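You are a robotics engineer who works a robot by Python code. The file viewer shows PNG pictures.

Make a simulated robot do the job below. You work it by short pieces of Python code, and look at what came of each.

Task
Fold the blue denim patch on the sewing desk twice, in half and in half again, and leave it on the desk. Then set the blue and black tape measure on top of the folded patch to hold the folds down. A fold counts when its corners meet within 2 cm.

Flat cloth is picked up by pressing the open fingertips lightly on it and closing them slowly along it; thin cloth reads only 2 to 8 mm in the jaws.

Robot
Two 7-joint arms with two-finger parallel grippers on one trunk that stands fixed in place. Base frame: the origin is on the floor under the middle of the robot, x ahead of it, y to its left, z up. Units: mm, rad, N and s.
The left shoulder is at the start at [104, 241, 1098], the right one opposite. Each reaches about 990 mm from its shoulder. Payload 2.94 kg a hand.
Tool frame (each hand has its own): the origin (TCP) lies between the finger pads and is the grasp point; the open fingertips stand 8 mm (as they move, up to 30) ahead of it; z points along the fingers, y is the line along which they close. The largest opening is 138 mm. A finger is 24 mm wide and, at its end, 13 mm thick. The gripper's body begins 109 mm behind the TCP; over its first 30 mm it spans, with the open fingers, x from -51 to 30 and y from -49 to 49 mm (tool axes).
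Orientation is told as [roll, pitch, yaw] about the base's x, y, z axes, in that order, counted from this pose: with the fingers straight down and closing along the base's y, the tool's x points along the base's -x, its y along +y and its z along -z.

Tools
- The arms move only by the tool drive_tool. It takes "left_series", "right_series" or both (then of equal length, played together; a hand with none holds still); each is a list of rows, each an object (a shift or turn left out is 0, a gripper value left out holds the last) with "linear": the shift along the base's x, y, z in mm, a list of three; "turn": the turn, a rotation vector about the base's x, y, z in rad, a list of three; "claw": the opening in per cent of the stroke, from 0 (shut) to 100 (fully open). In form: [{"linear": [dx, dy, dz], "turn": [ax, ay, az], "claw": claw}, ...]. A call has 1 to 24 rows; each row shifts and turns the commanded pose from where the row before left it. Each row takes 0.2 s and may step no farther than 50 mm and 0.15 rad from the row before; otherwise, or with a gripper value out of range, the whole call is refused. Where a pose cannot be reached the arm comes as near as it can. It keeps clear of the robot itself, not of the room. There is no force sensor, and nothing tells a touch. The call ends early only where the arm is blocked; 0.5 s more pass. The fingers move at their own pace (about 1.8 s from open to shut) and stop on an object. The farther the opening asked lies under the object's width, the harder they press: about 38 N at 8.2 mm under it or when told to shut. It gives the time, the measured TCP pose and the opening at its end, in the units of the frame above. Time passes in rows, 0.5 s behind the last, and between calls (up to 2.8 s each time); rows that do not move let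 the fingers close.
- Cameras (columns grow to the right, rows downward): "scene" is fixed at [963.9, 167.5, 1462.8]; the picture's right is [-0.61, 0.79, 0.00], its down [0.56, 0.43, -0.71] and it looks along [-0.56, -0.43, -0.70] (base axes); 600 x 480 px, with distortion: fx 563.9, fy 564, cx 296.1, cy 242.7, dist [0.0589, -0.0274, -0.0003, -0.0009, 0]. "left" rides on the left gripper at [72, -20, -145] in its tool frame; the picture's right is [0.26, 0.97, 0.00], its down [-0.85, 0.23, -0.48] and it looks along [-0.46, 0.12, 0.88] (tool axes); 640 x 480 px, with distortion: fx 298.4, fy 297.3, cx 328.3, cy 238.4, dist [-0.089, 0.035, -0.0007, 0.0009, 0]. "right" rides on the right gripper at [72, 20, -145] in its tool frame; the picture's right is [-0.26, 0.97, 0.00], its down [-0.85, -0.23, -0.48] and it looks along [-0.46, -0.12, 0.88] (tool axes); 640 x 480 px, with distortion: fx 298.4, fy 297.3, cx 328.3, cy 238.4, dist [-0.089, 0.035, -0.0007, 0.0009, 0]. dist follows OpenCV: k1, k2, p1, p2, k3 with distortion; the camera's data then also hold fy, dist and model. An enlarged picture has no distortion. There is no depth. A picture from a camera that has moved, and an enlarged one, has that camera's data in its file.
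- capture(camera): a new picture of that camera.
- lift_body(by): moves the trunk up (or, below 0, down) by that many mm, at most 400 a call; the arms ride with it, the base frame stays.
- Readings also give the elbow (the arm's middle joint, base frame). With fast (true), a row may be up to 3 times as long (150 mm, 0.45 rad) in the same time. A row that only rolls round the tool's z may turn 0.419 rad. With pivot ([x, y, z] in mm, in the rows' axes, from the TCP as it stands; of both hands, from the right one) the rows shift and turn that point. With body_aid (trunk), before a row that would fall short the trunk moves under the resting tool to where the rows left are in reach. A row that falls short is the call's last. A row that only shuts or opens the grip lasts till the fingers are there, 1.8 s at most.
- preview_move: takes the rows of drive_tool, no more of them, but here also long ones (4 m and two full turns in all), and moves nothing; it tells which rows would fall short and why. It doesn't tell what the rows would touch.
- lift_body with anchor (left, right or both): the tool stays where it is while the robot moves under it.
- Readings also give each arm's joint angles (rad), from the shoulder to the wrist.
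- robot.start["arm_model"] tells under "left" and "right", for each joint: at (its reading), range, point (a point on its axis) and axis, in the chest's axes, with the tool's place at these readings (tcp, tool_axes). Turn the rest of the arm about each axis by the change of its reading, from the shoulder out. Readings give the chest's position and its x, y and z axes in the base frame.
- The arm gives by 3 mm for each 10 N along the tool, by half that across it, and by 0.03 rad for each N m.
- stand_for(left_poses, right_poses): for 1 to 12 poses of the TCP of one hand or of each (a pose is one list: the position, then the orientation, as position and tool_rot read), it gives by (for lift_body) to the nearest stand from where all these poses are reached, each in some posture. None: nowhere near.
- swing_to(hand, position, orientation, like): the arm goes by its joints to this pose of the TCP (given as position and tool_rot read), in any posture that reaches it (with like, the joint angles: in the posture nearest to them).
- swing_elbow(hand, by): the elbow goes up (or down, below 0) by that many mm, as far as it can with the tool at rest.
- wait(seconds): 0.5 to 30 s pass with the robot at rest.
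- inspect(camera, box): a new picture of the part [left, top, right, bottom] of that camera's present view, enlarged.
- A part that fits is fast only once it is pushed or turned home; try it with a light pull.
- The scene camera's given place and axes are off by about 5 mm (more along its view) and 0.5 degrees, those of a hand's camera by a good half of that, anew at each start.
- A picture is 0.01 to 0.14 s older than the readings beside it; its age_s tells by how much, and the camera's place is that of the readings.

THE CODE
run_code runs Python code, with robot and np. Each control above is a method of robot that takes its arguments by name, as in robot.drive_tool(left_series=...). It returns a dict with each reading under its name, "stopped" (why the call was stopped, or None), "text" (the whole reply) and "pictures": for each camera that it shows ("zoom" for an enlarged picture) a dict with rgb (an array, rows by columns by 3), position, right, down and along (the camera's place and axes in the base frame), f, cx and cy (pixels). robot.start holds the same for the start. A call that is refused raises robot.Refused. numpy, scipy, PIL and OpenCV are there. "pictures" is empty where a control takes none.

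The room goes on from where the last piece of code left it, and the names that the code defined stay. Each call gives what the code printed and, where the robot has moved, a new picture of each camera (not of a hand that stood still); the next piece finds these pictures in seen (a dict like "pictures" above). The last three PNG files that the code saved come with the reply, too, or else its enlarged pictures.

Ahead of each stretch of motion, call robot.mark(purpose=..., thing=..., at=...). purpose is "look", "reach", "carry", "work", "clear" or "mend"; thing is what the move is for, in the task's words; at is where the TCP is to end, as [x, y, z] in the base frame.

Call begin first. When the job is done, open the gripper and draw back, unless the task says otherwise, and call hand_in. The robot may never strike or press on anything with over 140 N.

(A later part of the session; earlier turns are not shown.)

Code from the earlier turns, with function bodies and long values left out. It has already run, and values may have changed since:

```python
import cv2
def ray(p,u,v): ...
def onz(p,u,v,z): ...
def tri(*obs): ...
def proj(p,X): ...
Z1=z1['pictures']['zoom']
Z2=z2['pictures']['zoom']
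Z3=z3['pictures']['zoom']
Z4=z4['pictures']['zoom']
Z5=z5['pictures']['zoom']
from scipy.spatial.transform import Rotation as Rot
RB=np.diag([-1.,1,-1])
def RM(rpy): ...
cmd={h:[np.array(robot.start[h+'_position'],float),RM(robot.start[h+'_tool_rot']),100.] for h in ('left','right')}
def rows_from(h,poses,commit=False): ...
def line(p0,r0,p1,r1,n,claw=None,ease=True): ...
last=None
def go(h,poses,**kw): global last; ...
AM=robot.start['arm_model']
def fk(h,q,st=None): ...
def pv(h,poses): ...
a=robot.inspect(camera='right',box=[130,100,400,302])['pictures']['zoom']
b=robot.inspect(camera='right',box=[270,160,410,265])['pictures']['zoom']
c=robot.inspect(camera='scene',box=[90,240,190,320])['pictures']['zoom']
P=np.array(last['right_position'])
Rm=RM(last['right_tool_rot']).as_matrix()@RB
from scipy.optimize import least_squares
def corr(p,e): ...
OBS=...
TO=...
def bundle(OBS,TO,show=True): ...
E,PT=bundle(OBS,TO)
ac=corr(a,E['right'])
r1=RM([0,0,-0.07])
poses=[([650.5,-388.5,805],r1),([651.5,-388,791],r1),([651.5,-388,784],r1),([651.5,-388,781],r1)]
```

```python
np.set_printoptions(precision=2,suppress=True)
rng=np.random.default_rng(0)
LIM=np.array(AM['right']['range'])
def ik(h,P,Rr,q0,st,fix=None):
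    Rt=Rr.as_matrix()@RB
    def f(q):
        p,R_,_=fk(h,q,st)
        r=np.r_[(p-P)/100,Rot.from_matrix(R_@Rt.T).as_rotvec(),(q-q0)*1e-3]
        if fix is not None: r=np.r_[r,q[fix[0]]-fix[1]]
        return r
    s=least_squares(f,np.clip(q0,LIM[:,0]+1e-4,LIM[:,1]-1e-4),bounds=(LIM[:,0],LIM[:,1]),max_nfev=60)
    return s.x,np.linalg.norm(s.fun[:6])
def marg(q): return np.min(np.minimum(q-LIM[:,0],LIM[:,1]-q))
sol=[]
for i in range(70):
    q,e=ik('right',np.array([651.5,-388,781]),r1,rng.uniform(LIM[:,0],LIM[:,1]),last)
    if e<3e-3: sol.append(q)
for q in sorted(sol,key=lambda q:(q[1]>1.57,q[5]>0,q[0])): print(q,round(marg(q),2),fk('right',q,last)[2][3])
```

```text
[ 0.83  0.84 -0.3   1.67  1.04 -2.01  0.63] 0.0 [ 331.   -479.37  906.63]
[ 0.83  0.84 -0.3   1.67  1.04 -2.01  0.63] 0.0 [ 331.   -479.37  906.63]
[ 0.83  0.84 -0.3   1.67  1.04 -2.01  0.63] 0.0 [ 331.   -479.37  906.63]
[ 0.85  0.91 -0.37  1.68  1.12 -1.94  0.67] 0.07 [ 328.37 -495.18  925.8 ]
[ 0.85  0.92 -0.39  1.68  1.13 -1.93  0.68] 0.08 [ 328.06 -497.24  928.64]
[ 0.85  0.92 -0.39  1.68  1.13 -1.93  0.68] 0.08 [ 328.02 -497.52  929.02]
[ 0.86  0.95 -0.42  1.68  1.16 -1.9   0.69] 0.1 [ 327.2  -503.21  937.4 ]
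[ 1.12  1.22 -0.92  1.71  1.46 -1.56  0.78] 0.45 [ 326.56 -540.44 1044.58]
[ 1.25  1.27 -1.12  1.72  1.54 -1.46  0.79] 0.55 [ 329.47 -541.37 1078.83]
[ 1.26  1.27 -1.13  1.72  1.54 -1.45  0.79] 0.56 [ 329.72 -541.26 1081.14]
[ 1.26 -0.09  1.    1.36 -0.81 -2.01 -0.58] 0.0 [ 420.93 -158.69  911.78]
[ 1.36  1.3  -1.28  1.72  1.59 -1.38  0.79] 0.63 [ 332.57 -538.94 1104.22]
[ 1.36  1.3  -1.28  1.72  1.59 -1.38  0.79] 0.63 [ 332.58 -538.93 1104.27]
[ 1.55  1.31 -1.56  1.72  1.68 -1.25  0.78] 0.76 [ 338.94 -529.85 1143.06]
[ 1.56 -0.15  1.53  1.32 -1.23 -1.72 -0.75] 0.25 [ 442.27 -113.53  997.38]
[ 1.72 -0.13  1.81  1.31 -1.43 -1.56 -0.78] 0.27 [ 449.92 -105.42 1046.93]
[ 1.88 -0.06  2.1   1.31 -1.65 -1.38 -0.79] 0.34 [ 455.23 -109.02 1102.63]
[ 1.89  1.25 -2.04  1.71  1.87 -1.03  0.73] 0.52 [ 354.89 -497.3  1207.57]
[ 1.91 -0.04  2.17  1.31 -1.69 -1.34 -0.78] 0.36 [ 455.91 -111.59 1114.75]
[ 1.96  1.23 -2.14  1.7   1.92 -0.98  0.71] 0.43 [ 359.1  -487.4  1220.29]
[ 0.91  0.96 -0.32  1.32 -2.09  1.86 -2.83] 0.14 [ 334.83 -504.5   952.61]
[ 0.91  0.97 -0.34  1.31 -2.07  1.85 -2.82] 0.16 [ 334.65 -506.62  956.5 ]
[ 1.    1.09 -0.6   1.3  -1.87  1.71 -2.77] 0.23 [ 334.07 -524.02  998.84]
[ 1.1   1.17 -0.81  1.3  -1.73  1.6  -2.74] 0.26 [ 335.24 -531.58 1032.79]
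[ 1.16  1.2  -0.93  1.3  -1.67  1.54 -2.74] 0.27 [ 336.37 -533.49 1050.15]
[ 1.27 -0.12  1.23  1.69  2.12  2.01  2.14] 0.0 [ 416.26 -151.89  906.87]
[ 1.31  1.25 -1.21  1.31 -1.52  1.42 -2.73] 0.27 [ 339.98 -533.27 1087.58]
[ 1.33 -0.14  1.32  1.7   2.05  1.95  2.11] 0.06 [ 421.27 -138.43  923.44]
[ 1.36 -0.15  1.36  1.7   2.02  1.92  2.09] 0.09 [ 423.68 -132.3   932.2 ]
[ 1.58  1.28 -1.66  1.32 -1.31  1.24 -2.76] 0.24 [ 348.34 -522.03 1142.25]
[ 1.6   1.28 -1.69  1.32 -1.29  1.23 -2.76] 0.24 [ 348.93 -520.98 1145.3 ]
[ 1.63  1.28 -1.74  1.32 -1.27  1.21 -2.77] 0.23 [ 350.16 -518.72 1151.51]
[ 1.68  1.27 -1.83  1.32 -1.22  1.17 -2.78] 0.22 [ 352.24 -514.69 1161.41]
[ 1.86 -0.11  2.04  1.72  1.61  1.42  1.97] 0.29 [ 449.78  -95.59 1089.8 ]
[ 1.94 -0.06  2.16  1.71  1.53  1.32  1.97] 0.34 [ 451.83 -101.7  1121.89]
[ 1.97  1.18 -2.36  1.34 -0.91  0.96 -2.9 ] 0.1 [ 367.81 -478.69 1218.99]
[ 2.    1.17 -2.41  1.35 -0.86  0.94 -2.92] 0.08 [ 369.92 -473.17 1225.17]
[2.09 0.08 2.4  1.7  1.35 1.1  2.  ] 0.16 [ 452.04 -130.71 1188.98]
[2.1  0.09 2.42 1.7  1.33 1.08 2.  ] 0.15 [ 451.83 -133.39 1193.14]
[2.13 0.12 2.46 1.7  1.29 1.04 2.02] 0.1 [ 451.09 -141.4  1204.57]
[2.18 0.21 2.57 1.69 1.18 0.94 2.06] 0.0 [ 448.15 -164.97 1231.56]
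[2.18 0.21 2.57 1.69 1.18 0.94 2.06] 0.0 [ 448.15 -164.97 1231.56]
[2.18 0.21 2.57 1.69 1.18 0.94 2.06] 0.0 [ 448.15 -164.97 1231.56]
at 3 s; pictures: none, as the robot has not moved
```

```python
qn=np.array(last['right_joint angles']);qg=np.array([1.55,1.31,-1.56,1.72,1.68,-1.25,0.78])
for Pa,Pb in [([648.8,-390.2,819.7],[651,-388,840]),([620,-400,880],[651,-388,850]),([600,-410,900],[645,-390,860])]:
    qa,e=ik('right',np.array(Pa,float),r1,qn,last)
    for q1 in (1.2,1.55,1.9):
        qb,e2=ik('right',np.array(Pb,float),r1,qg,last,fix=(0,q1))
        print(Pa,Pb,qa,qb,round(e,4),round(e2,4))
        for t in np.linspace(0,1,9)[1:-1]:
            p,R_,pts=fk('right',qa+(qb-qa)*t,last);print('   ',np.round(p+R_[:,2]*29),R_[:,2],np.round(pts[3]),np.round(pts[5]))
```

```text
[648.8, -390.2, 819.7] [651, -388, 840] [-1.15  2.57  1.06  1.55  2.01 -1.1   0.62] [ 1.2   1.26 -0.9   1.73  1.54 -1.64  0.79] 0.0071 0.0
    [ 639. -520.  886.] [ 0.1  -0.14 -0.98] [ 267. -507. 1264.] [ 611. -479. 1168.]
    [ 596. -620.  942.] [ 0.14 -0.21 -0.97] [ 203. -541. 1273.] [ 557. -561. 1219.]
    [ 547. -679.  946.] [ 0.14 -0.19 -0.97] [ 153. -574. 1248.] [ 507. -625. 1224.]
    [ 520. -693.  908.] [ 0.13 -0.11 -0.99] [ 130. -600. 1200.] [ 484. -661. 1189.]
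    [ 527. -660.  853.] [ 0.1  -0.01 -0.99] [ 142. -613. 1143.] [ 498. -657. 1138.]
    [ 561. -588.  810.] [ 0.06  0.07 -1.  ] [ 186. -610. 1094.] [ 545. -607. 1095.]
    [ 608. -491.  795.] [ 0.01  0.08 -1.  ] [ 253. -586. 1068.] [ 604. -514. 1080.]
[648.8, -390.2, 819.7] [651, -388, 840] [-1.15  2.57  1.06  1.55  2.01 -1.1   0.62] [ 1.55  1.35 -1.41  1.73  1.71 -1.4   0.78] 0.0071 0.0
    [ 641. -525.  889.] [ 0.11 -0.15 -0.98] [ 266. -503. 1271.] [ 609. -482. 1170.]
    [ 596. -627.  944.] [ 0.16 -0.2  -0.97] [ 200. -536. 1284.] [ 551. -569. 1221.]
    [ 548. -685.  941.] [ 0.17 -0.17 -0.97] [ 149. -569. 1260.] [ 499. -636. 1219.]
    [ 527. -690.  895.] [ 0.17 -0.07 -0.98] [ 130. -595. 1214.] [ 479. -669. 1176.]
    [ 541. -644.  837.] [ 0.14  0.05 -0.99] [ 148. -609. 1163.] [ 501. -657. 1120.]
    [ 577. -562.  797.] [ 0.08  0.13 -0.99] [ 197. -605. 1127.] [ 553. -598. 1080.]
    [ 618. -468.  789.] [ 0.02  0.12 -0.99] [ 264. -580. 1121.] [ 611. -502. 1072.]
[648.8, -390.2, 819.7] [651, -388, 840] [-1.15  2.57  1.06  1.55  2.01 -1.1   0.62] [ 1.9   1.33 -1.89  1.72  1.87 -1.2   0.73] 0.0071 0.0
    [ 640. -535.  893.] [ 0.12 -0.15 -0.98] [ 261. -503. 1276.] [ 604. -493. 1174.]
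    [ 590. -643.  944.] [ 0.18 -0.19 -0.97] [ 190. -538. 1287.] [ 538. -590. 1220.]
    [ 542. -695.  925.] [ 0.21 -0.12 -0.97] [ 140. -572. 1258.] [ 483. -660. 1203.]
    [ 529. -683.  864.] [ 0.21  0.01 -0.98] [ 129. -598. 1207.] [ 471. -686. 1144.]
    [ 554. -615.  802.] [ 0.17  0.15 -0.97] [ 160. -608. 1160.] [ 506. -658. 1080.]
    [ 592. -519.  769.] [ 0.09  0.22 -0.97] [ 220. -596. 1139.] [ 566. -583. 1046.]
    [ 625. -432.  772.] [ 0.02  0.18 -0.98] [ 287. -563. 1157.] [ 621. -483. 1054.]
[620, -400, 880] [651, -388, 850] [-1.04  2.45  1.09  1.65  2.01 -1.22  0.64] [ 1.2   1.25 -0.87  1.73  1.54 -1.67  0.79] 0.0 0.0
    [ 606. -513.  919.] [ 0.08 -0.11 -0.99] [ 233. -529. 1268.] [ 582. -482. 1203.]
    [ 570. -598.  952.] [ 0.12 -0.15 -0.98] [ 178. -559. 1262.] [ 535. -556. 1233.]
    [ 535. -648.  944.] [ 0.13 -0.12 -0.98] [ 140. -586. 1230.] [ 498. -613. 1225.]
    [ 520. -658.  906.] [ 0.12 -0.05 -0.99] [ 129. -606. 1181.] [ 486. -643. 1189.]
    [ 533. -627.  858.] [ 0.09  0.03 -1.  ] [ 148. -615. 1128.] [ 506. -636. 1142.]
    [ 567. -563.  821.] [ 0.05  0.09 -0.99] [ 194. -608. 1086.] [ 552. -588. 1105.]
    [ 610. -478.  807.] [ 0.01  0.08 -1.  ] [ 259. -584. 1066.] [ 607. -502. 1092.]
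[620, -400, 880] [651, -388, 850] [-1.04  2.45  1.09  1.65  2.01 -1.22  0.64] [ 1.55  1.35 -1.38  1.73  1.71 -1.43  0.78] 0.0 0.0
    [ 607. -515.  919.] [ 0.09 -0.11 -0.99] [ 232. -525. 1273.] [ 581. -484. 1202.]
    [ 571. -600.  949.] [ 0.14 -0.13 -0.98] [ 176. -554. 1271.] [ 532. -562. 1230.]
    [ 539. -646.  935.] [ 0.15 -0.09 -0.98] [ 140. -581. 1241.] [ 495. -620. 1216.]
    [ 530. -647.  891.] [ 0.15 -0.   -0.99] [ 132. -601. 1196.] [ 487. -646. 1174.]
    [ 548. -605.  842.] [ 0.12  0.09 -0.99] [ 156. -610. 1151.] [ 513. -631. 1124.]
    [ 583. -534.  809.] [ 0.07  0.15 -0.99] [ 206. -603. 1123.] [ 563. -576. 1091.]
    [ 619. -454.  801.] [ 0.02  0.12 -0.99] [ 269. -578. 1122.] [ 614. -489. 1085.]
[620, -400, 880] [651, -388, 850] [-1.04  2.45  1.09  1.65  2.01 -1.22  0.64] [ 1.9   1.33 -1.87  1.72  1.87 -1.22  0.73] 0.0 0.0
    [ 605. -522.  919.] [ 0.1  -0.1  -0.99] [ 228. -526. 1277.] [ 577. -494. 1202.]
    [ 568. -610.  943.] [ 0.16 -0.11 -0.98] [ 169. -555. 1273.] [ 523. -580. 1224.]
    [ 538. -649.  916.] [ 0.18 -0.03 -0.98] [ 134. -583. 1238.] [ 486. -640. 1197.]
    [ 537. -632.  861.] [ 0.18  0.09 -0.98] [ 135. -603. 1191.] [ 486. -657. 1141.]
    [ 562. -571.  810.] [ 0.14  0.2  -0.97] [ 170. -607. 1151.] [ 522. -627. 1087.]
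    [ 596. -490.  783.] [ 0.07  0.24 -0.97] [ 228. -593. 1138.] [ 577. -558. 1060.]
    [ 626. -420.  786.] [ 0.01  0.17 -0.98] [ 290. -561. 1159.] [ 624. -470. 1068.]
[600, -410, 900] [645, -390, 860] [-0.96  2.38  1.05  1.72  2.02 -1.25  0.65] [ 1.2   1.27 -0.85  1.75  1.55 -1.69  0.8 ] 0.0 0.0
    [ 585. -510.  926.] [ 0.07 -0.09 -0.99] [ 214. -539. 1267.] [ 564. -486. 1210.]
    [ 555. -585.  949.] [ 0.11 -0.11 -0.99] [ 166. -567. 1255.] [ 523. -553. 1231.]
    [ 528. -627.  937.] [ 0.12 -0.08 -0.99] [ 135. -591. 1220.] [ 494. -603. 1220.]
    [ 520. -633.  902.] [ 0.11 -0.02 -0.99] [ 130. -608. 1173.] [ 488. -628. 1186.]
    [ 534. -603.  860.] [ 0.09  0.05 -0.99] [ 151. -615. 1125.] [ 510. -619. 1145.]
    [ 567. -546.  829.] [ 0.05  0.1  -0.99] [ 197. -607. 1087.] [ 553. -573. 1113.]
    [ 607. -470.  818.] [ 0.01  0.08 -1.  ] [ 258. -584. 1070.] [ 604. -494. 1103.]
[600, -410, 900] [645, -390, 860] [-0.96  2.38  1.05  1.72  2.02 -1.25  0.65] [ 1.55  1.37 -1.36  1.75  1.72 -1.45  0.78] 0.0 0.0
    [ 586. -511.  924.] [ 0.08 -0.08 -0.99] [ 214. -536. 1272.] [ 563. -488. 1208.]
    [ 557. -585.  944.] [ 0.12 -0.09 -0.99] [ 165. -562. 1264.] [ 522. -558. 1226.]
    [ 534. -623.  927.] [ 0.14 -0.05 -0.99] [ 136. -586. 1232.] [ 493. -609. 1210.]
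    [ 531. -620.  888.] [ 0.14  0.03 -0.99] [ 134. -603. 1189.] [ 491. -629. 1171.]
    [ 549. -581.  846.] [ 0.11  0.11 -0.99] [ 160. -610. 1149.] [ 518. -613. 1128.]
    [ 581. -518.  818.] [ 0.06  0.15 -0.99] [ 208. -602. 1125.] [ 564. -561. 1100.]
    [ 615. -448.  812.] [ 0.01  0.12 -0.99] [ 267. -579. 1126.] [ 611. -482. 1096.]
[600, -410, 900] [645, -390, 860] [-0.96  2.38  1.05  1.72  2.02 -1.25  0.65] [ 1.9   1.36 -1.84  1.75  1.87 -1.25  0.74] 0.0 0.0
    [ 585. -517.  924.] [ 0.09 -0.07 -0.99] [ 210. -536. 1275.] [ 560. -496. 1208.]
    [ 555. -592.  937.] [ 0.14 -0.06 -0.99] [ 159. -563. 1265.] [ 514. -574. 1219.]
    [ 534. -622.  909.] [ 0.17  0.01 -0.99] [ 132. -588. 1229.] [ 487. -625. 1191.]
    [ 538. -604.  860.] [ 0.16  0.12 -0.98] [ 138. -604. 1186.] [ 492. -638. 1140.]
    [ 563. -548.  817.] [ 0.12  0.21 -0.97] [ 174. -607. 1151.] [ 528. -608. 1094.]
    [ 594. -477.  794.] [ 0.06  0.24 -0.97] [ 229. -593. 1141.] [ 577. -544. 1072.]
    [ 621. -416.  798.] [ 0.    0.17 -0.99] [ 286. -563. 1163.] [ 620. -464. 1080.]
at 3 s; pictures: none, as the robot has not moved
```

```python
robot.mark(purpose='mend',thing='blue denim patch',at=[650,-388,860])
p0,r0,_=cmd['right']
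ps=line(p0,r0,[615,-410,885],r1,3)
pv('right',ps)
go('right',ps)
qb,e2=ik('right',np.array([650,-388,860.]),r1,qg,last,fix=(0,1.3))
try:
    last=robot.swing_to(hand='right',position=[650,-388,860],orientation=[0,0,-0.07],like=[float(x) for x in qb])
    print(last['text'])
    cmd['right']=[np.array([650,-388,860.]),r1,26]
except robot.Refused as ex: print('refused',ex)
```

```text
every row is in reach
stopped None | cmd [ 615. -410.  885.] [0.0, 0.0, -0.07] | meas [615.7, -409.3, 883.5] [0.006, -0.006, -0.065] gap 35.8
time_s: 10.5
left_position: [425.2, -73.8, 991.4]
left_tool_rot: [0.003, 0.002, 0.001]
left_finger_gap: 138.2
left_joint angles: [1.806, 0.499, -1.009, 1.703, -1.41, 1.834, -1.524]
left_elbow: [474.9, 254.2, 1154.0]
right_position: [650.2, -388.0, 860.1]
right_tool_rot: [-0.002, 0.004, -0.069]
right_finger_gap: 35.8
right_joint angles: [1.272, 1.286, -0.953, 1.733, 1.585, -1.641, 0.798]
right_elbow: [326.1, -543.1, 1096.5]
trunk travel left (down, up): [-250.0, 484.0]
chest position: [59.6, -0.5, 1081.2]
chest axes: [[0.9866, 0.0001, -0.1632], [0.0, 1.0, 0.0005], [0.1632, -0.0005, 0.9866]]
at 11 s; pictures: scene, right
```

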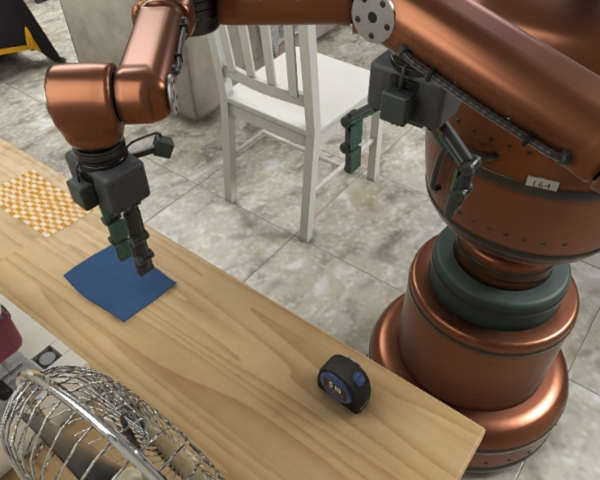

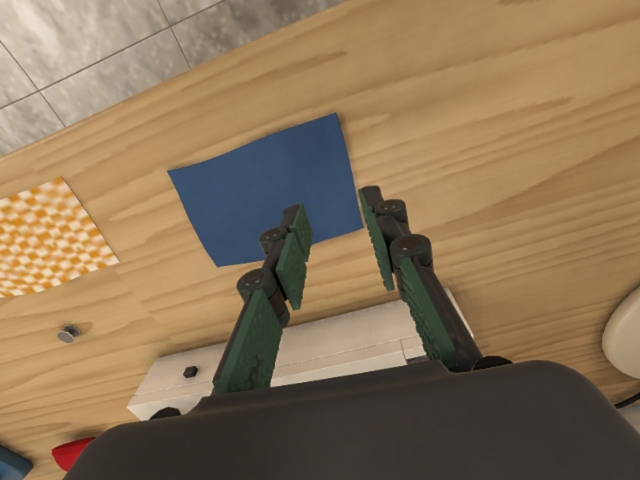

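```python
a3=robot.inspect(camera='right',box=[150,95,390,275])['pictures']['zoom']
def T2(t,y=-0.06): return Rot.from_euler('z',y)*Rot.from_euler('y',t)*Rot.from_euler('z',-np.pi/2)
y=-0.06
f1=[([651,-388,779],r1),([648,-445,830],RM([0.4,0,y])),([645,-510,785],RM([0.9,0,y])),([645,-545,830],RM([0.9,0,y]))]
pv('right',f1+[([685,-490,835],T2(0)),([685,-490,779],T2(0)),([640,-490,820],T2(-0.4)),([590,-490,785],T2(-0.9)),([580,-490,850],T2(-0.9)),([600,-34,900],T2(0)),([600,-34,790],T2(0))])
robot.mark(purpose='reach',thing='blue denim patch',at=[652,-388,781])
poses=[([650.5,-388,843],r1),([651,-388,818],r1),([651.5,-388,798],r1),([651.5,-388,787],r1),([651.5,-388,783],r1),([651.5,-388,781],r1)]
go('right',poses)
print(last['right_joint angles'])
b2=robot.inspect(camera='right',box=[270,160,410,265])['pictures']['zoom']
c2=robot.inspect(camera='scene',box=[100,255,190,327])['pictures']['zoom']
```

```text
right hand would fall short: row 10, 11 (row 10: the arm would meet the other arm; short by 139.0 mm and 0.262 rad; another posture of the arm reaches the last pose; with body_aid the robot looks for a place from which the rows are in reach)
stopped None | cmd [ 651.5 -388.   781. ] [0.0, 0.0, -0.07] | meas [650.1, -388.0, 781.2] [-0.002, 0.004, -0.069] gap 35.8
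[1.162, 1.239, -0.991, 1.719, 1.487, -1.525, 0.791]
at 12 s; pictures: scene, right, 042_zoom.png, 045_zoom.png, 046_zoom.png
```

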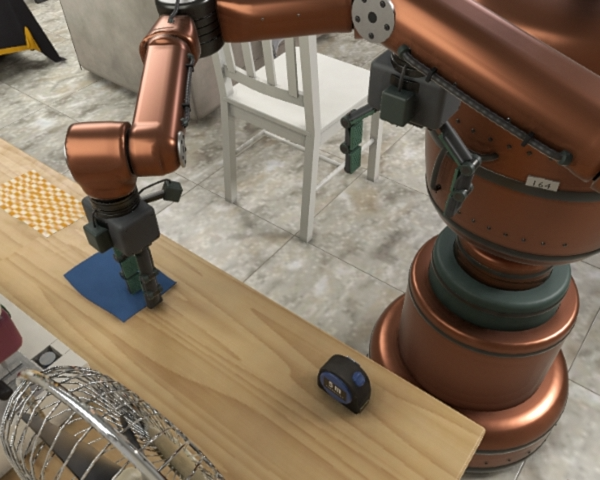

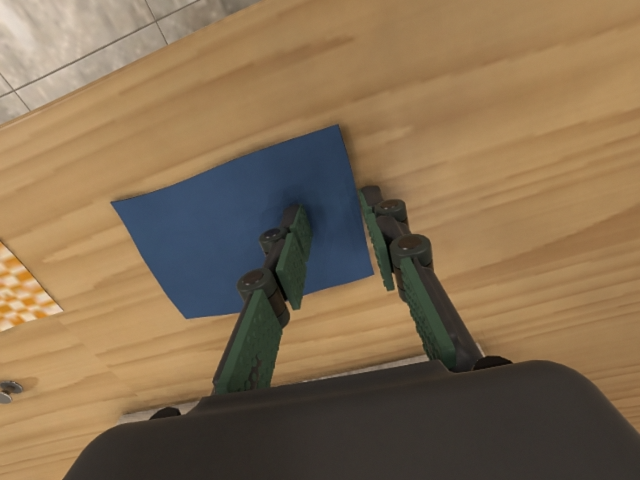

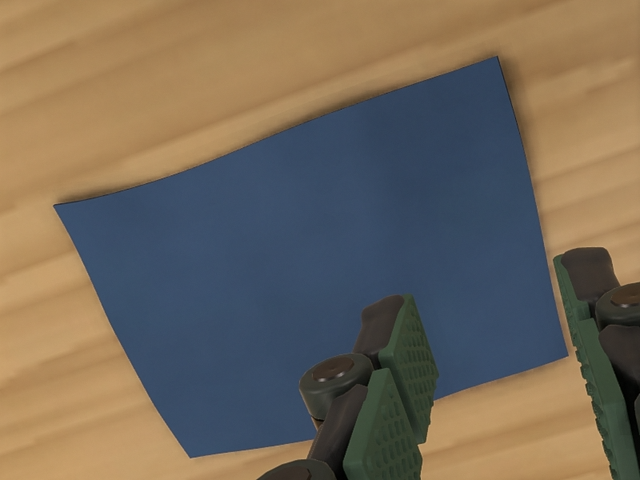

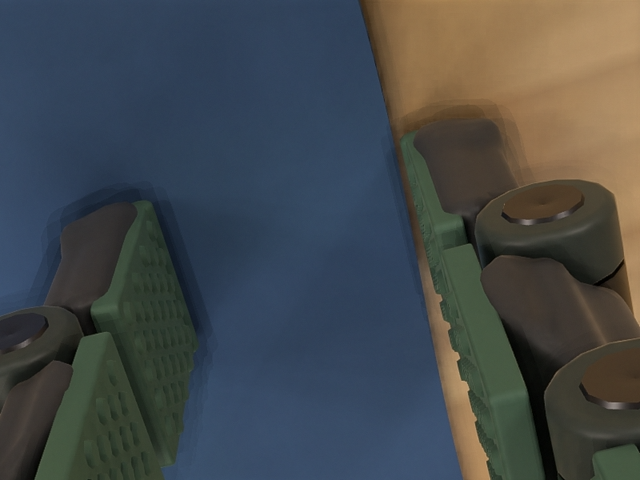

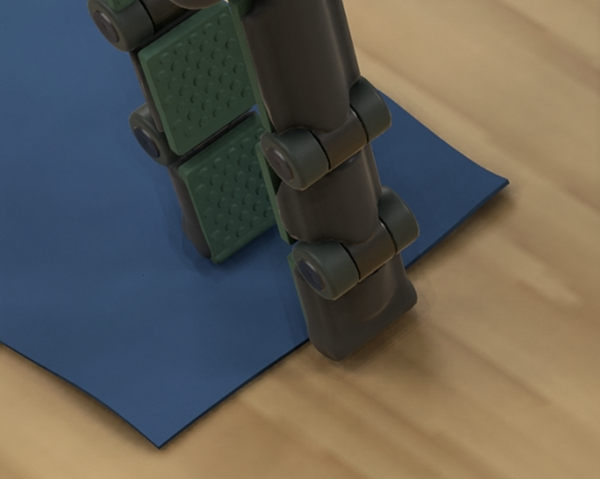

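```python
a4=robot.inspect(camera='right',box=[95,110,395,335])['pictures']['zoom']
def corners(p,guess):
    im=p['rgb'].astype(float);m=((im[...,2]-im[...,0])>5).astype(np.uint8)
    cs=max(cv2.findContours(m,cv2.RETR_EXTERNAL,cv2.CHAIN_APPROX_NONE)[0],key=len)[:,0].astype(float)
    cen=np.mean(guess,0);out=[]
    for g in guess:
        g=np.array(g,float);d=(g-cen)/np.linalg.norm(g-cen);near=cs[np.linalg.norm(cs-g,axis=1)<18]
        out.append(near[np.argmax(near@d)]+0.7*d)
    return out
g4=[proj(corr(a4,E['right']),PT[n]) for n in 'ABCD'];print(g4)
OBS=OBS[12:]
for cam,p,g in [('scene',Z1,[(264,85),(502,248),(293,407),(55,220)]),('right',Z3,[(95,167),(512,86),(522,312),(146,378)]),('right',a,[(41,200),(501,53),(566,355),(186,449)]),('right',a3,[(54,206),(497,56),(568,355),(191,458)]),('right',a4,g4)]:
    cs=corners(p,g);print(cs)
    OBS+=[(cam,p,n,*q,1.5) for n,q in zip('ABCD',cs)]
P2=np.array(last['right_position']);Rm2=RM(last['right_tool_rot']).as_matrix()@RB
TO+=[('scene',c2,P2,Rm2,-1,-1,35.8,216,265)]
E,PT=bundle(OBS,TO)
```

```text
[array([ 41.6 , 203.03]), array([518.13,  44.98]), array([592.53, 350.88]), array([206.6, 445.2])]
[array([261.93,  84.3 ]), array([500.7 , 250.03]), array([293.06, 407.7 ]), array([ 55.3 , 218.94])]
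[array([ 94.33, 167.79]), array([510.55,  86.57]), array([521.66, 310.25]), array([144.46, 376.44])]
[array([ 41.32, 199.84]), array([499.45,  53.46]), array([565.66, 353.25]), array([184.58, 447.56])]
[array([ 53.32, 205.84]), array([496.44,  56.45]), array([567.66, 354.24]), array([189.59, 456.57])]
[array([ 40.31, 197.87]), array([519.45,  40.46]), array([591.66, 346.23]), array([204.59, 440.57])]
cost 20.240857340552147 80
[[-2.88  1.17 -1.67 -6.32 -2.5   4.72]
 [-2.18 -1.65 -2.42 -0.5  -7.96  1.07]
 [ 1.79  1.    0.49 -1.72  3.27 -1.88]]
tip,hw [29.06 11.74] [1.95 0.31]
A [ 593.4  -527.56  750.18] [0.59 0.76 2.02]
B [ 598.81 -369.52  751.76] [0.47 0.45 2.02]
C [ 705.2  -377.5   750.19] [0.58 0.47 2.04]
D [ 699.79 -535.54  749.52] [0.66 0.79 2.1 ]
c1 [582.18 -44.4  810.06] [1.41 1.42 2.46]
c2 [583.2  -23.01 809.85] [1.44 1.48 2.5 ]
at 12 s; pictures: 048_zoom.png
```

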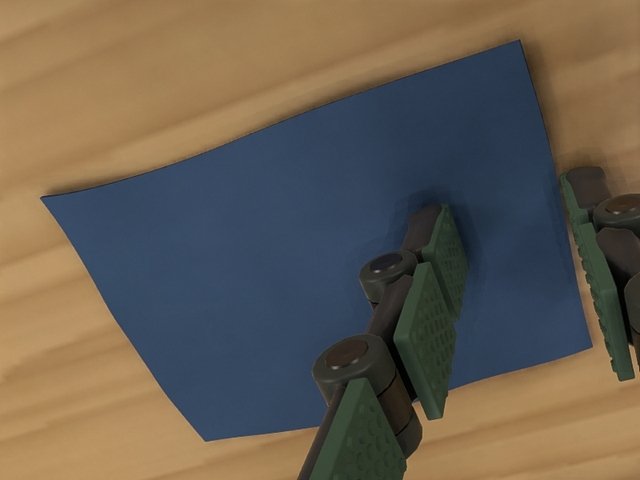

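```python
robot.mark(purpose='reach',thing='blue denim patch',at=[651,-388,775])
go('right',[([651.5,-388.5,777],r1),([651.5,-388.5,775],r1)])
b3=robot.inspect(camera='right',box=[270,160,410,265])['pictures']['zoom']
c3=robot.inspect(camera='scene',box=[100,255,190,327])['pictures']['zoom']
```

```text
stopped None | cmd [ 651.5 -388.5  775. ] [0.0, 0.0, -0.07] | meas [651.4, -388.8, 780.6] [-0.009, -0.002, -0.071] gap 35.8
at 13 s; pictures: scene, 050_zoom.png, 051_zoom.png
```

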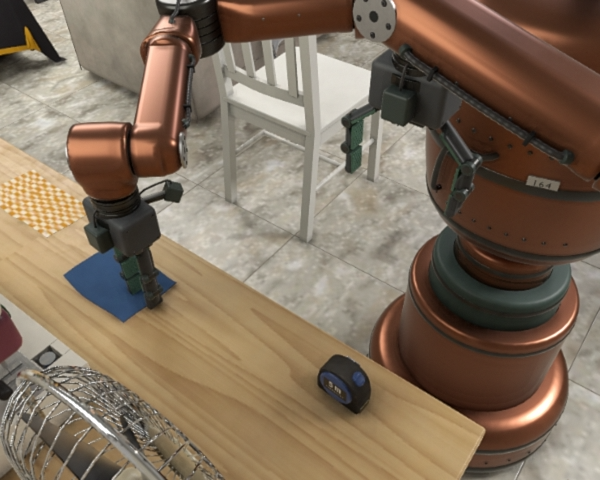

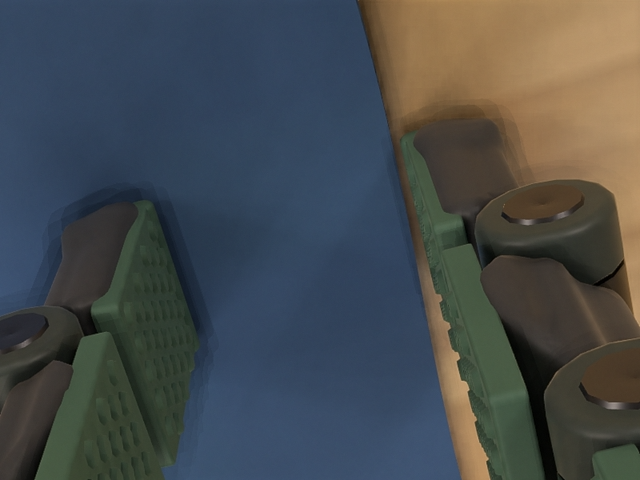

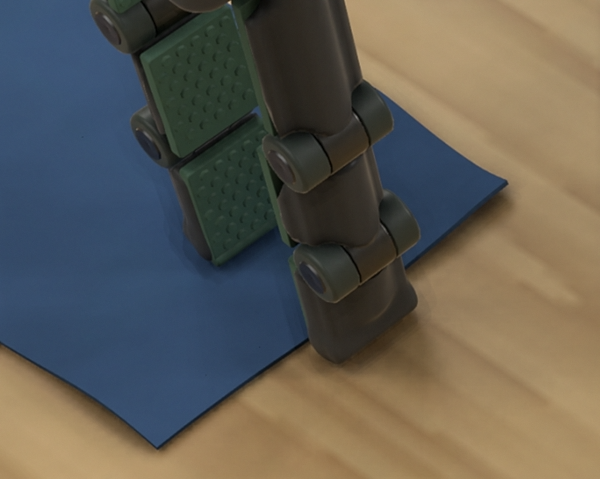

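```python
robot.mark(purpose='work',thing='blue denim patch',at=[651,-388,780])
r2=RM([-0.025,0,-0.07])
poses=[([651.5,-387.8,779],r2)]+[([651.5,-387.8,779+0.1*i],r2,26-2.6*i) for i in range(1,6)]
go('right',poses)
b3=robot.inspect(camera='right',box=[250,140,430,275])['pictures']['zoom']
c3=robot.inspect(camera='scene',box=[100,255,190,327])['pictures']['zoom']
```

```text
stopped None | cmd [ 651.5 -387.8  779.5] [-0.025, 0.0, -0.07] | meas [651.6, -387.9, 778.4] [-0.027, 0.001, -0.069] gap 17.7
at 38 s; pictures: scene, right, 054_zoom.png, 055_zoom.png
```

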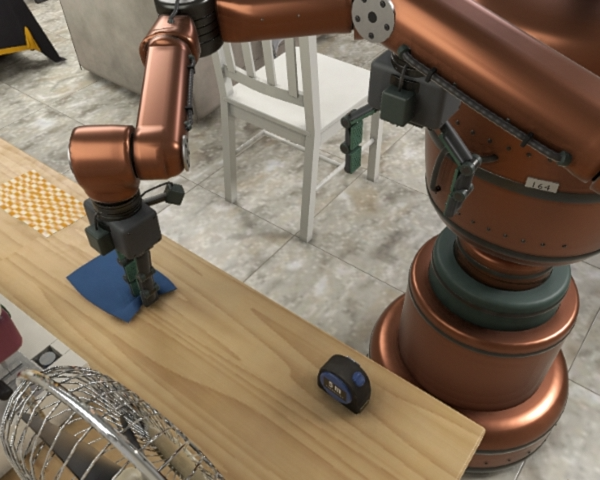

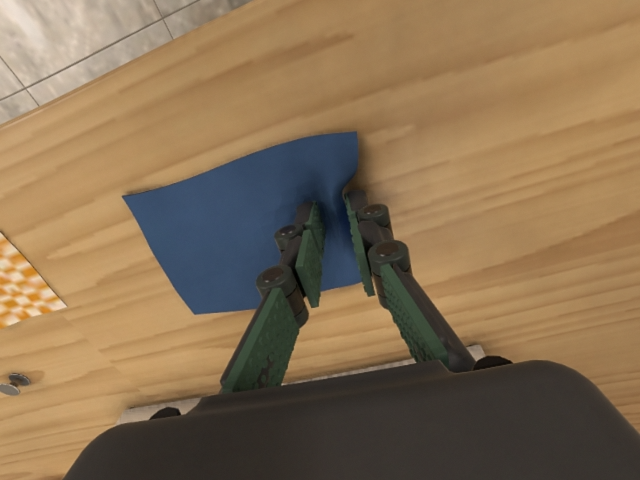

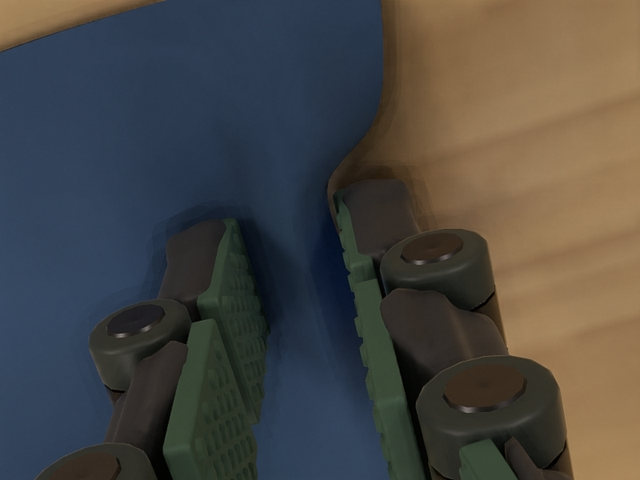

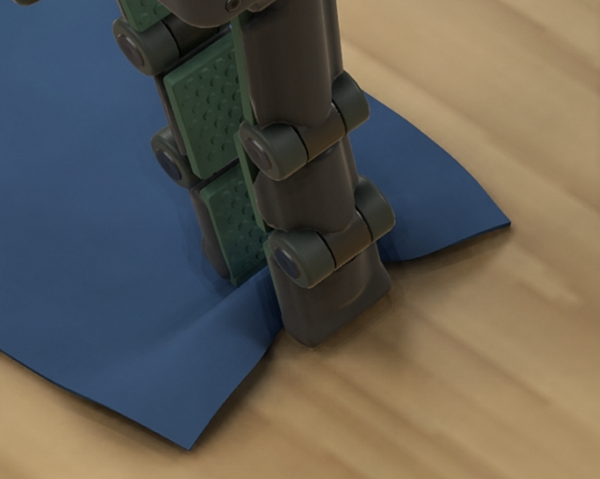

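```python
print(last['time_s'])
poses=[([651.5,-387.8,779-0.3*i],r2,c_) for i,c_ in enumerate([10.4,7.8,5.2,2.6,0])]
go('right',poses)
print(last['time_s'])
b3=robot.inspect(camera='right',box=[250,140,430,275])['pictures']['zoom']
c3=robot.inspect(camera='scene',box=[100,255,190,327])['pictures']['zoom']
```

```text
38.0
stopped None | cmd [ 651.5 -387.8  777.8] [-0.025, 0.0, -0.07] | meas [652.0, -387.5, 779.7] [-0.027, 0.003, -0.069] gap 2.0
45.2
at 45 s; pictures: scene, right, 058_zoom.png, 059_zoom.png
```

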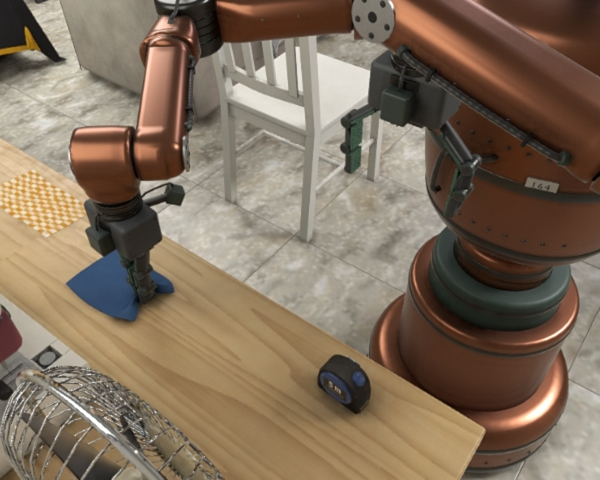

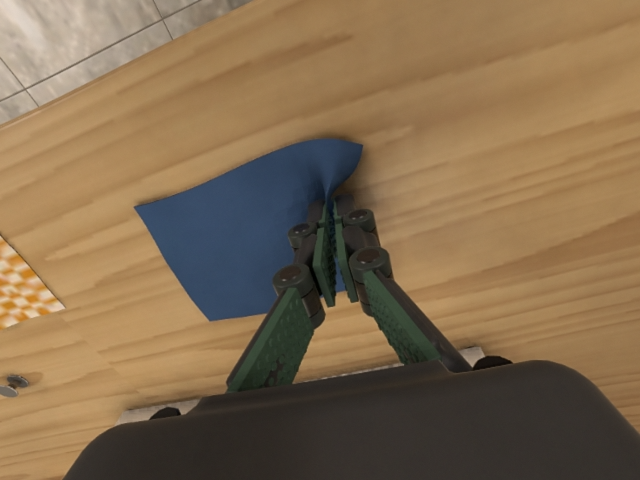

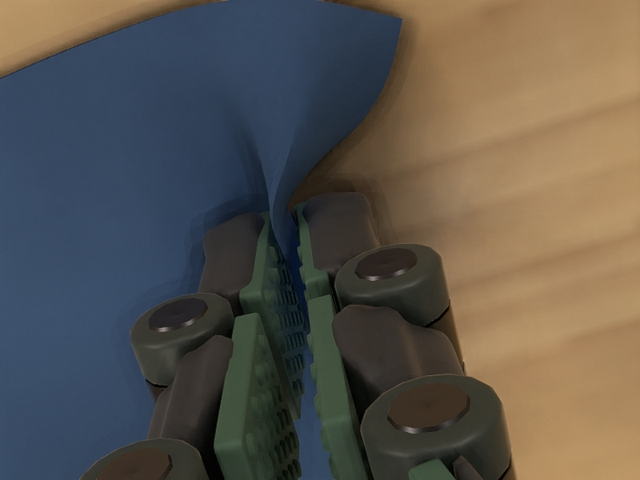

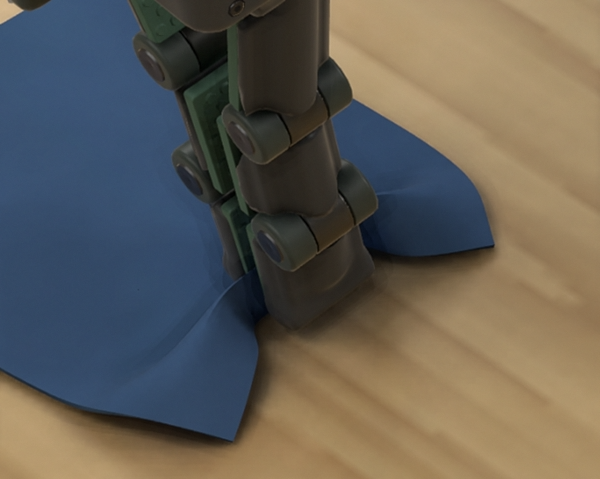

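```python
ZD=750;TIP=29.5
Rc=corr(seen['right'],E['right'])
print([onz(Rc,*q,752) for q in [(135,208),(209,320)]])
def tcp(tip,r): return np.array(tip,float)-TIP*(r.as_matrix()@RB)[:,2]
def fold1(t,yend=-486,xend=646,zend=765,h=42,roll=0.9):
    th=np.pi*t;s=(1-np.cos(th))/2
    s=0.75*s+0.25*t
    tip=[651.5+(xend-651.5)*s,-388.5+(yend+388.5)*s,750+(zend-750)*t+h*np.sin(th)]
    r=RM([-0.025+(roll+0.025)*t,0,-0.07])
    return tcp(tip,r),r
ps=[fold1(t) for t in np.arange(1,10)/16]
pv('right',[fold1(t) for t in np.arange(1,17)/16])
robot.mark(purpose='work',thing='blue denim patch',at=[float(v) for v in fold1(1)[0]])
go('right',ps)
print(last['time_s'])
b3=robot.inspect(camera='right',box=[170,90,470,315])['pictures']['zoom']
c3=robot.inspect(camera='scene',box=[50,220,200,340])['pictures']['zoom']
```

```text
[array([ 603. , -512.6,  752. ]), array([ 706.77, -516.26,  752.  ])]
every row is in reach
stopped None | cmd [ 647.28 -459.89  825.59] [0.495, 0.0, -0.07] | meas [646.7, -460.2, 826.7] [0.495, 0.001, -0.07] gap 4.1
50.6
at 51 s; pictures: scene, right, 063_zoom.png, 064_zoom.png
```

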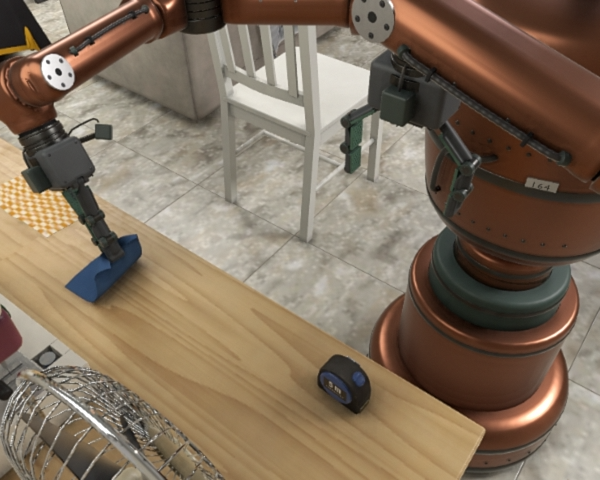

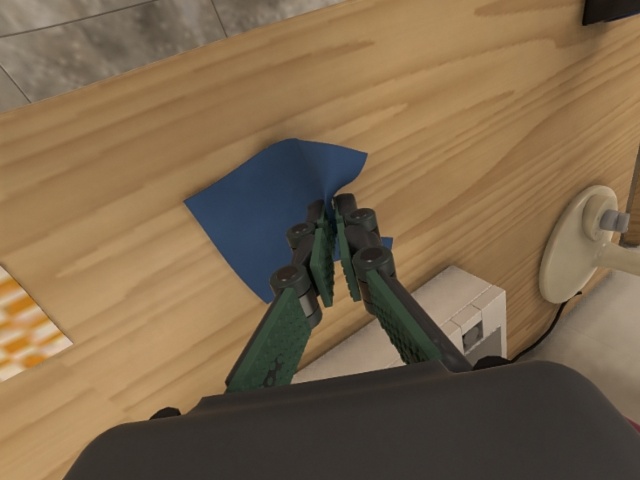

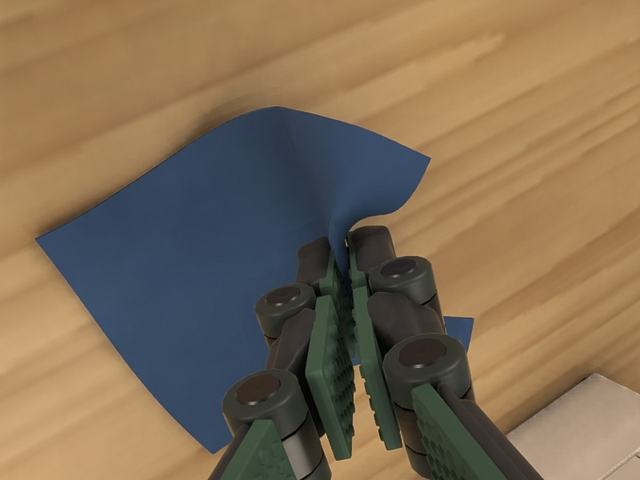

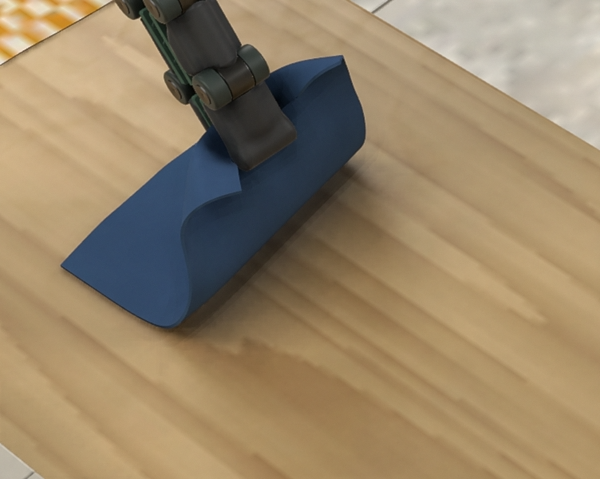

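```python
def C(p,cam): return corr(p,E[cam])
print([onz(C(b3,'right'),*q,752) for q in [(36,239),(212,453)]], onz(C(c3,'scene'),61,265,752))
print(tri((C(b3,'right'),430,158),(C(c3,'scene'),342,55)),tri((C(b3,'right'),473,319),(C(c3,'scene'),241,190)))
ps=[fold1(t) for t in np.arange(10,17)/16]
go('right',ps)
print(last['time_s'])
b3=robot.inspect(camera='right',box=[170,90,470,315])['pictures']['zoom']
c3=robot.inspect(camera='scene',box=[40,220,165,320])['pictures']['zoom']
```

```text
[array([ 608.92, -523.52,  752.  ]), array([ 713.69, -510.94,  752.  ])] [ 714.99 -509.54  752.  ]
(array([ 612.14, -430.3 ,  839.16]), [2.4, 2.4]) (array([ 674.42, -420.41,  821.35]), [0.7, 0.7])
stopped None | cmd [ 644.38 -509.05  783.34] [0.9, 0.0, -0.07] | meas [644.3, -508.8, 781.4] [0.903, -0.004, -0.068] gap 2.8
55.5
at 56 s; pictures: scene, right, 067_zoom.png, 068_zoom.png
```

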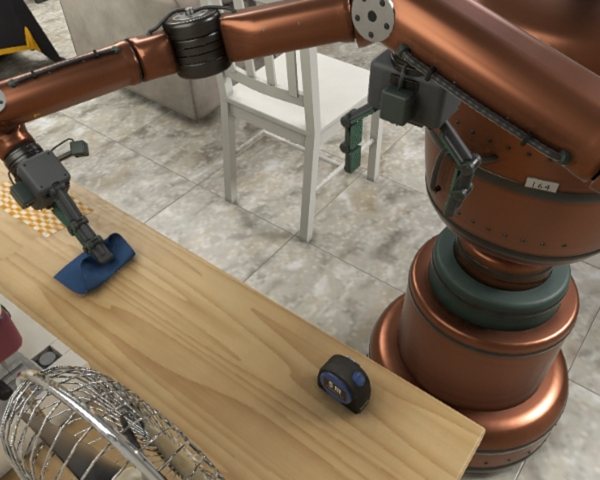

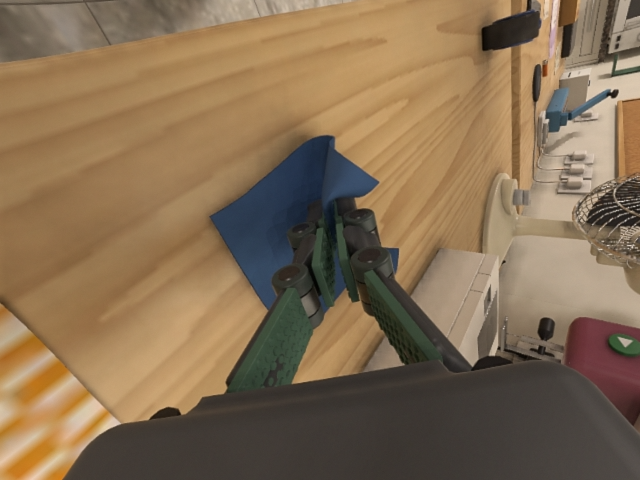

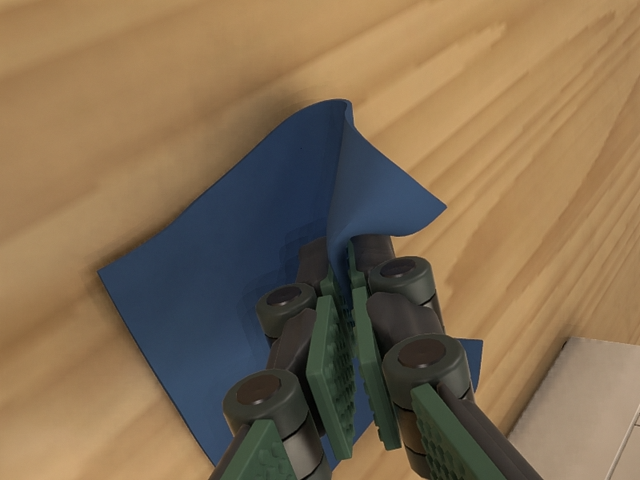

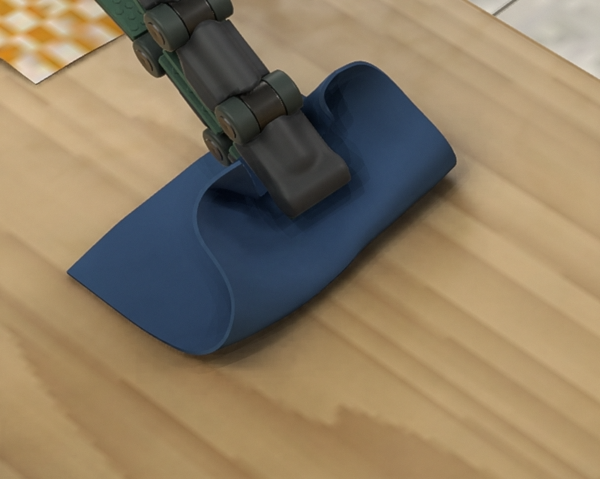

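```python
B3=C(b3,'right');C3=C(c3,'scene')
print('A',onz(B3,98,271,752),'edge',onz(B3,207,458,752),'D',onz(C3,67,272,752))
print('fold',onz(C3,203,355,754),onz(C3,454,168,756),onz(C3,365,245,754))
print('tip',np.array(last['right_position'])+TIP*(RM(last['right_tool_rot']).as_matrix()@RB)[:,2])
c4=robot.inspect(camera='scene',box=[70,228,140,284])['pictures']['zoom']
l4=robot.inspect(camera='left',box=[0,150,120,270])['pictures']['zoom']
```

```text
A [ 606.7  -551.65  752.  ] edge [ 668.9 -552.   752. ] D [ 713.12 -542.06  752.  ]
fold [ 708.91 -471.17  754.  ] [ 599.11 -468.63  756.  ] [ 642.4 -466.7  754. ]
tip [ 645.95 -485.7   763.13]
at 58 s; pictures: 070_zoom.png, 071_zoom.png
```

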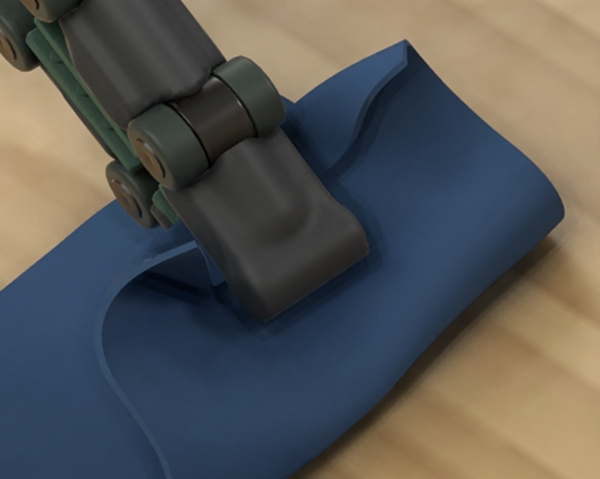

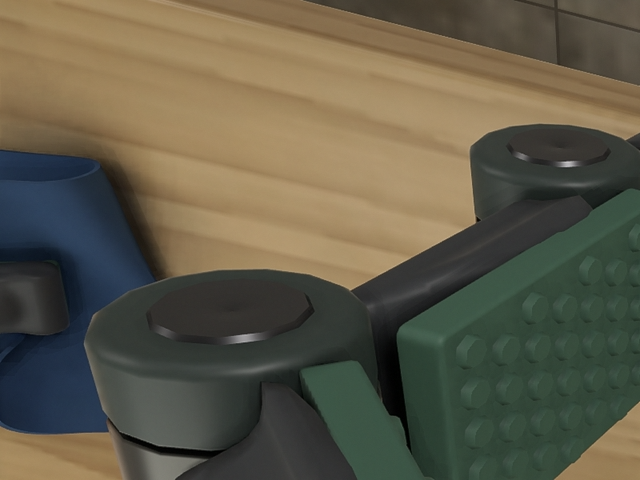

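```python
def onx(p,u,v,x):
    o,r=ray(p,u,v); return o+r*(x-o[0])/r[0]
Z1c=C(Z1,'scene')
print([onx(Z1c,*q,x)[1:] for q,x in zip([(61,265),(110,300),(160,327),(180,323),(189,300),(184,260),(181,225),(192,207),(215,197),(241,190)],[715,711,708,707,706,704,700,694,685,675])])
print([onx(C3,*q,x)[1:] for q,x in zip([(67,272),(130,322),(195,355),(222,345),(233,310),(215,255),(197,220),(205,185),(240,165)],[713,712,710,709,708,706,703,695,680])])
from scipy.optimize import minimize
class Strip:
    def __init__(s,Lg,mu,off,L=127,n=26,mf=0.0):
        s.B=Lg**3;s.mu=mu;s.off=off;s.n=n;s.ds=L/n;s.th=np.full(n,np.pi);s.mf=mf;s.prev=None;s.N=np.full(n,s.ds);s.k=40.;s.kp=np.zeros(n)
    def pos(s,th,tip): return tip[0]+s.ds*np.cumsum(np.cos(th)),tip[1]+s.ds*np.cumsum(np.sin(th))
    def step(s,tip,roll):
        t0=1.5*np.pi+roll-s.off
        if s.prev is None: s.prev=s.pos(s.th,tip)[0]
        for it in range(2):
            def f(th):
                y,z=s.pos(th,tip);d=np.diff(np.r_[t0,th]);pen=np.maximum(0,-z);dy=y-s.prev;q=np.sqrt(dy*dy+0.01)
                dk=d-s.kp;q2=np.sqrt(dk*dk+1e-5)
                Ee=s.B*np.sum(d*d)/2/s.ds+s.ds*z.sum()+s.k*np.sum(pen**2)/2+s.mu*np.sum(s.N*q)+s.mf*q2.sum()
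                gz=s.ds-s.k*pen;gy=s.mu*s.N*dy/q;M=s.B*d/s.ds+s.mf*dk/q2
                g=M-np.r_[M[1:],0]+s.ds*(-np.sin(th)*np.cumsum(gy[::-1])[::-1]+np.cos(th)*np.cumsum(gz[::-1])[::-1])
                return Ee,g
            s.th=minimize(f,s.th,jac=True,method='BFGS',options={'maxiter':200,'gtol':1e-2}).x
            y,z=s.pos(s.th,tip);s.N=s.k*np.maximum(0,-z)
        s.prev=y;s.y,s.z=y,z;s.kp=np.diff(np.r_[t0,s.th]);s.tip=tip
def tip1(t):
    p,r=fold1(t);tp=p+TIP*(r.as_matrix()@RB)[:,2];return (tp[1],tp[2]-750+4),r.as_euler('xyz')[0]
import time;t0=time.time()
for Lg in (12,16,20):
  for mu in (0.3,0.6):
    for off in (0.5,0.9):
        st=Strip(Lg,mu,off);o=[]
        for i in range(0,33):
            st.step(*tip1(i/32))
            if i in (0,18,32): o+=[round(st.y[-1]),round(st.y.max())]
        print(Lg,mu,off,o)
print(time.time()-t0)
```

```text
[array([-509.51,  752.03]), array([-486.8 ,  742.07]), array([-457.7 ,  743.11]), array([-440.48,  757.49]), array([-426.99,  780.75]), array([-422.57,  805.99]), array([-422.86,  822.41]), array([-421.6 ,  828.13]), array([-419.54,  827.24]), array([-417.74,  823.66])]
[array([-542.38,  751.68]), array([-510.64,  746.23]), array([-474.72,  752.48]), array([-453.25,  772.24]), array([-437.19,  800.34]), array([-438.97,  823.9 ]), array([-448.7,  831.3]), array([-451.85,  838.71]), array([-455.84,  832.9 ])]
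12 0.3 0.5 [-515, -393, -512, -435, -513, -442]
12 0.3 0.9 [-515, -393, -513, -436, -514, -446]
12 0.6 0.5 [-515, -393, -514, -436, -514, -442]
12 0.6 0.9 [-515, -393, -514, -437, -514, -446]
16 0.3 0.5 [-515, -393, -513, -435, -513, -442]
16 0.3 0.9 [-515, -393, -514, -436, -515, -443]
16 0.6 0.5 [-515, -393, -514, -435, -514, -442]
16 0.6 0.9 [-515, -393, -514, -437, -515, -443]
20 0.3 0.5 [-514, -393, -513, -435, -514, -442]
20 0.3 0.9 [-515, -393, -515, -437, -516, -444]
20 0.6 0.5 [-515, -393, -514, -435, -514, -442]
20 0.6 0.9 [-515, -393, -515, -437, -515, -444]
18.542317152023315
at 58 s; pictures: none, as the robot has not moved
```

```python
C4=C(c4,'scene');L4=C(l4,'left')
print('B',tri((B3,446,207),(C4,408,40)),tri((B3,446,207),(C4,300,110)))
print('C',tri((B3,482,341),(C4,222,285)),tri((B3,482,341),(C4,196,243)))
b4=robot.inspect(camera='right',box=[270,120,410,225])['pictures']['zoom']
b5=robot.inspect(camera='right',box=[300,220,440,325])['pictures']['zoom']
print('left tip',proj(L4,[646,-486,763]))
for Lg in (25,30,40):
  for mu in (0.2,0.4):
    for off in (0.6,1.0):
        st=Strip(Lg,mu,off);o=[]
        for i in range(0,33):
            st.step(*tip1(i/32))
            if i in (0,18,32): o+=[round(st.y[-1]),round(st.y.max())]
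        print(Lg,mu,off,o)
```

```text
B (array([ 615.37, -487.87,  808.26]), [7.2, 7.2]) (array([ 628.46, -487.8 ,  804.43]), [4.4, 4.4])
C (array([ 671.88, -473.74,  798.44]), [4.6, 4.6]) (array([ 668.37, -480.76,  802.77]), [2.5, 2.5])
left tip [ 73.3  299.69]
25 0.2 0.6 [-514, -393, -532, -446, -600, -486]
25 0.2 1.0 [-515, -393, -538, -448, -603, -487]
25 0.4 0.6 [-515, -393, -514, -436, -515, -443]
25 0.4 1.0 [-515, -393, -516, -438, -517, -445]
30 0.2 0.6 [-514, -393, -537, -446, -601, -486]
30 0.2 1.0 [-515, -393, -543, -448, -604, -487]
30 0.4 0.6 [-514, -393, -516, -437, -517, -444]
30 0.4 1.0 [-515, -393, -537, -448, -603, -487]
40 0.2 0.6 [-514, -393, -542, -447, -601, -486]
40 0.2 1.0 [-515, -393, -548, -448, -604, -488]
40 0.4 0.6 [-514, -393, -539, -446, -600, -486]
40 0.4 1.0 [-515, -393, -547, -448, -604, -487]
at 61 s; pictures: 072_zoom.png, 073_zoom.png
```

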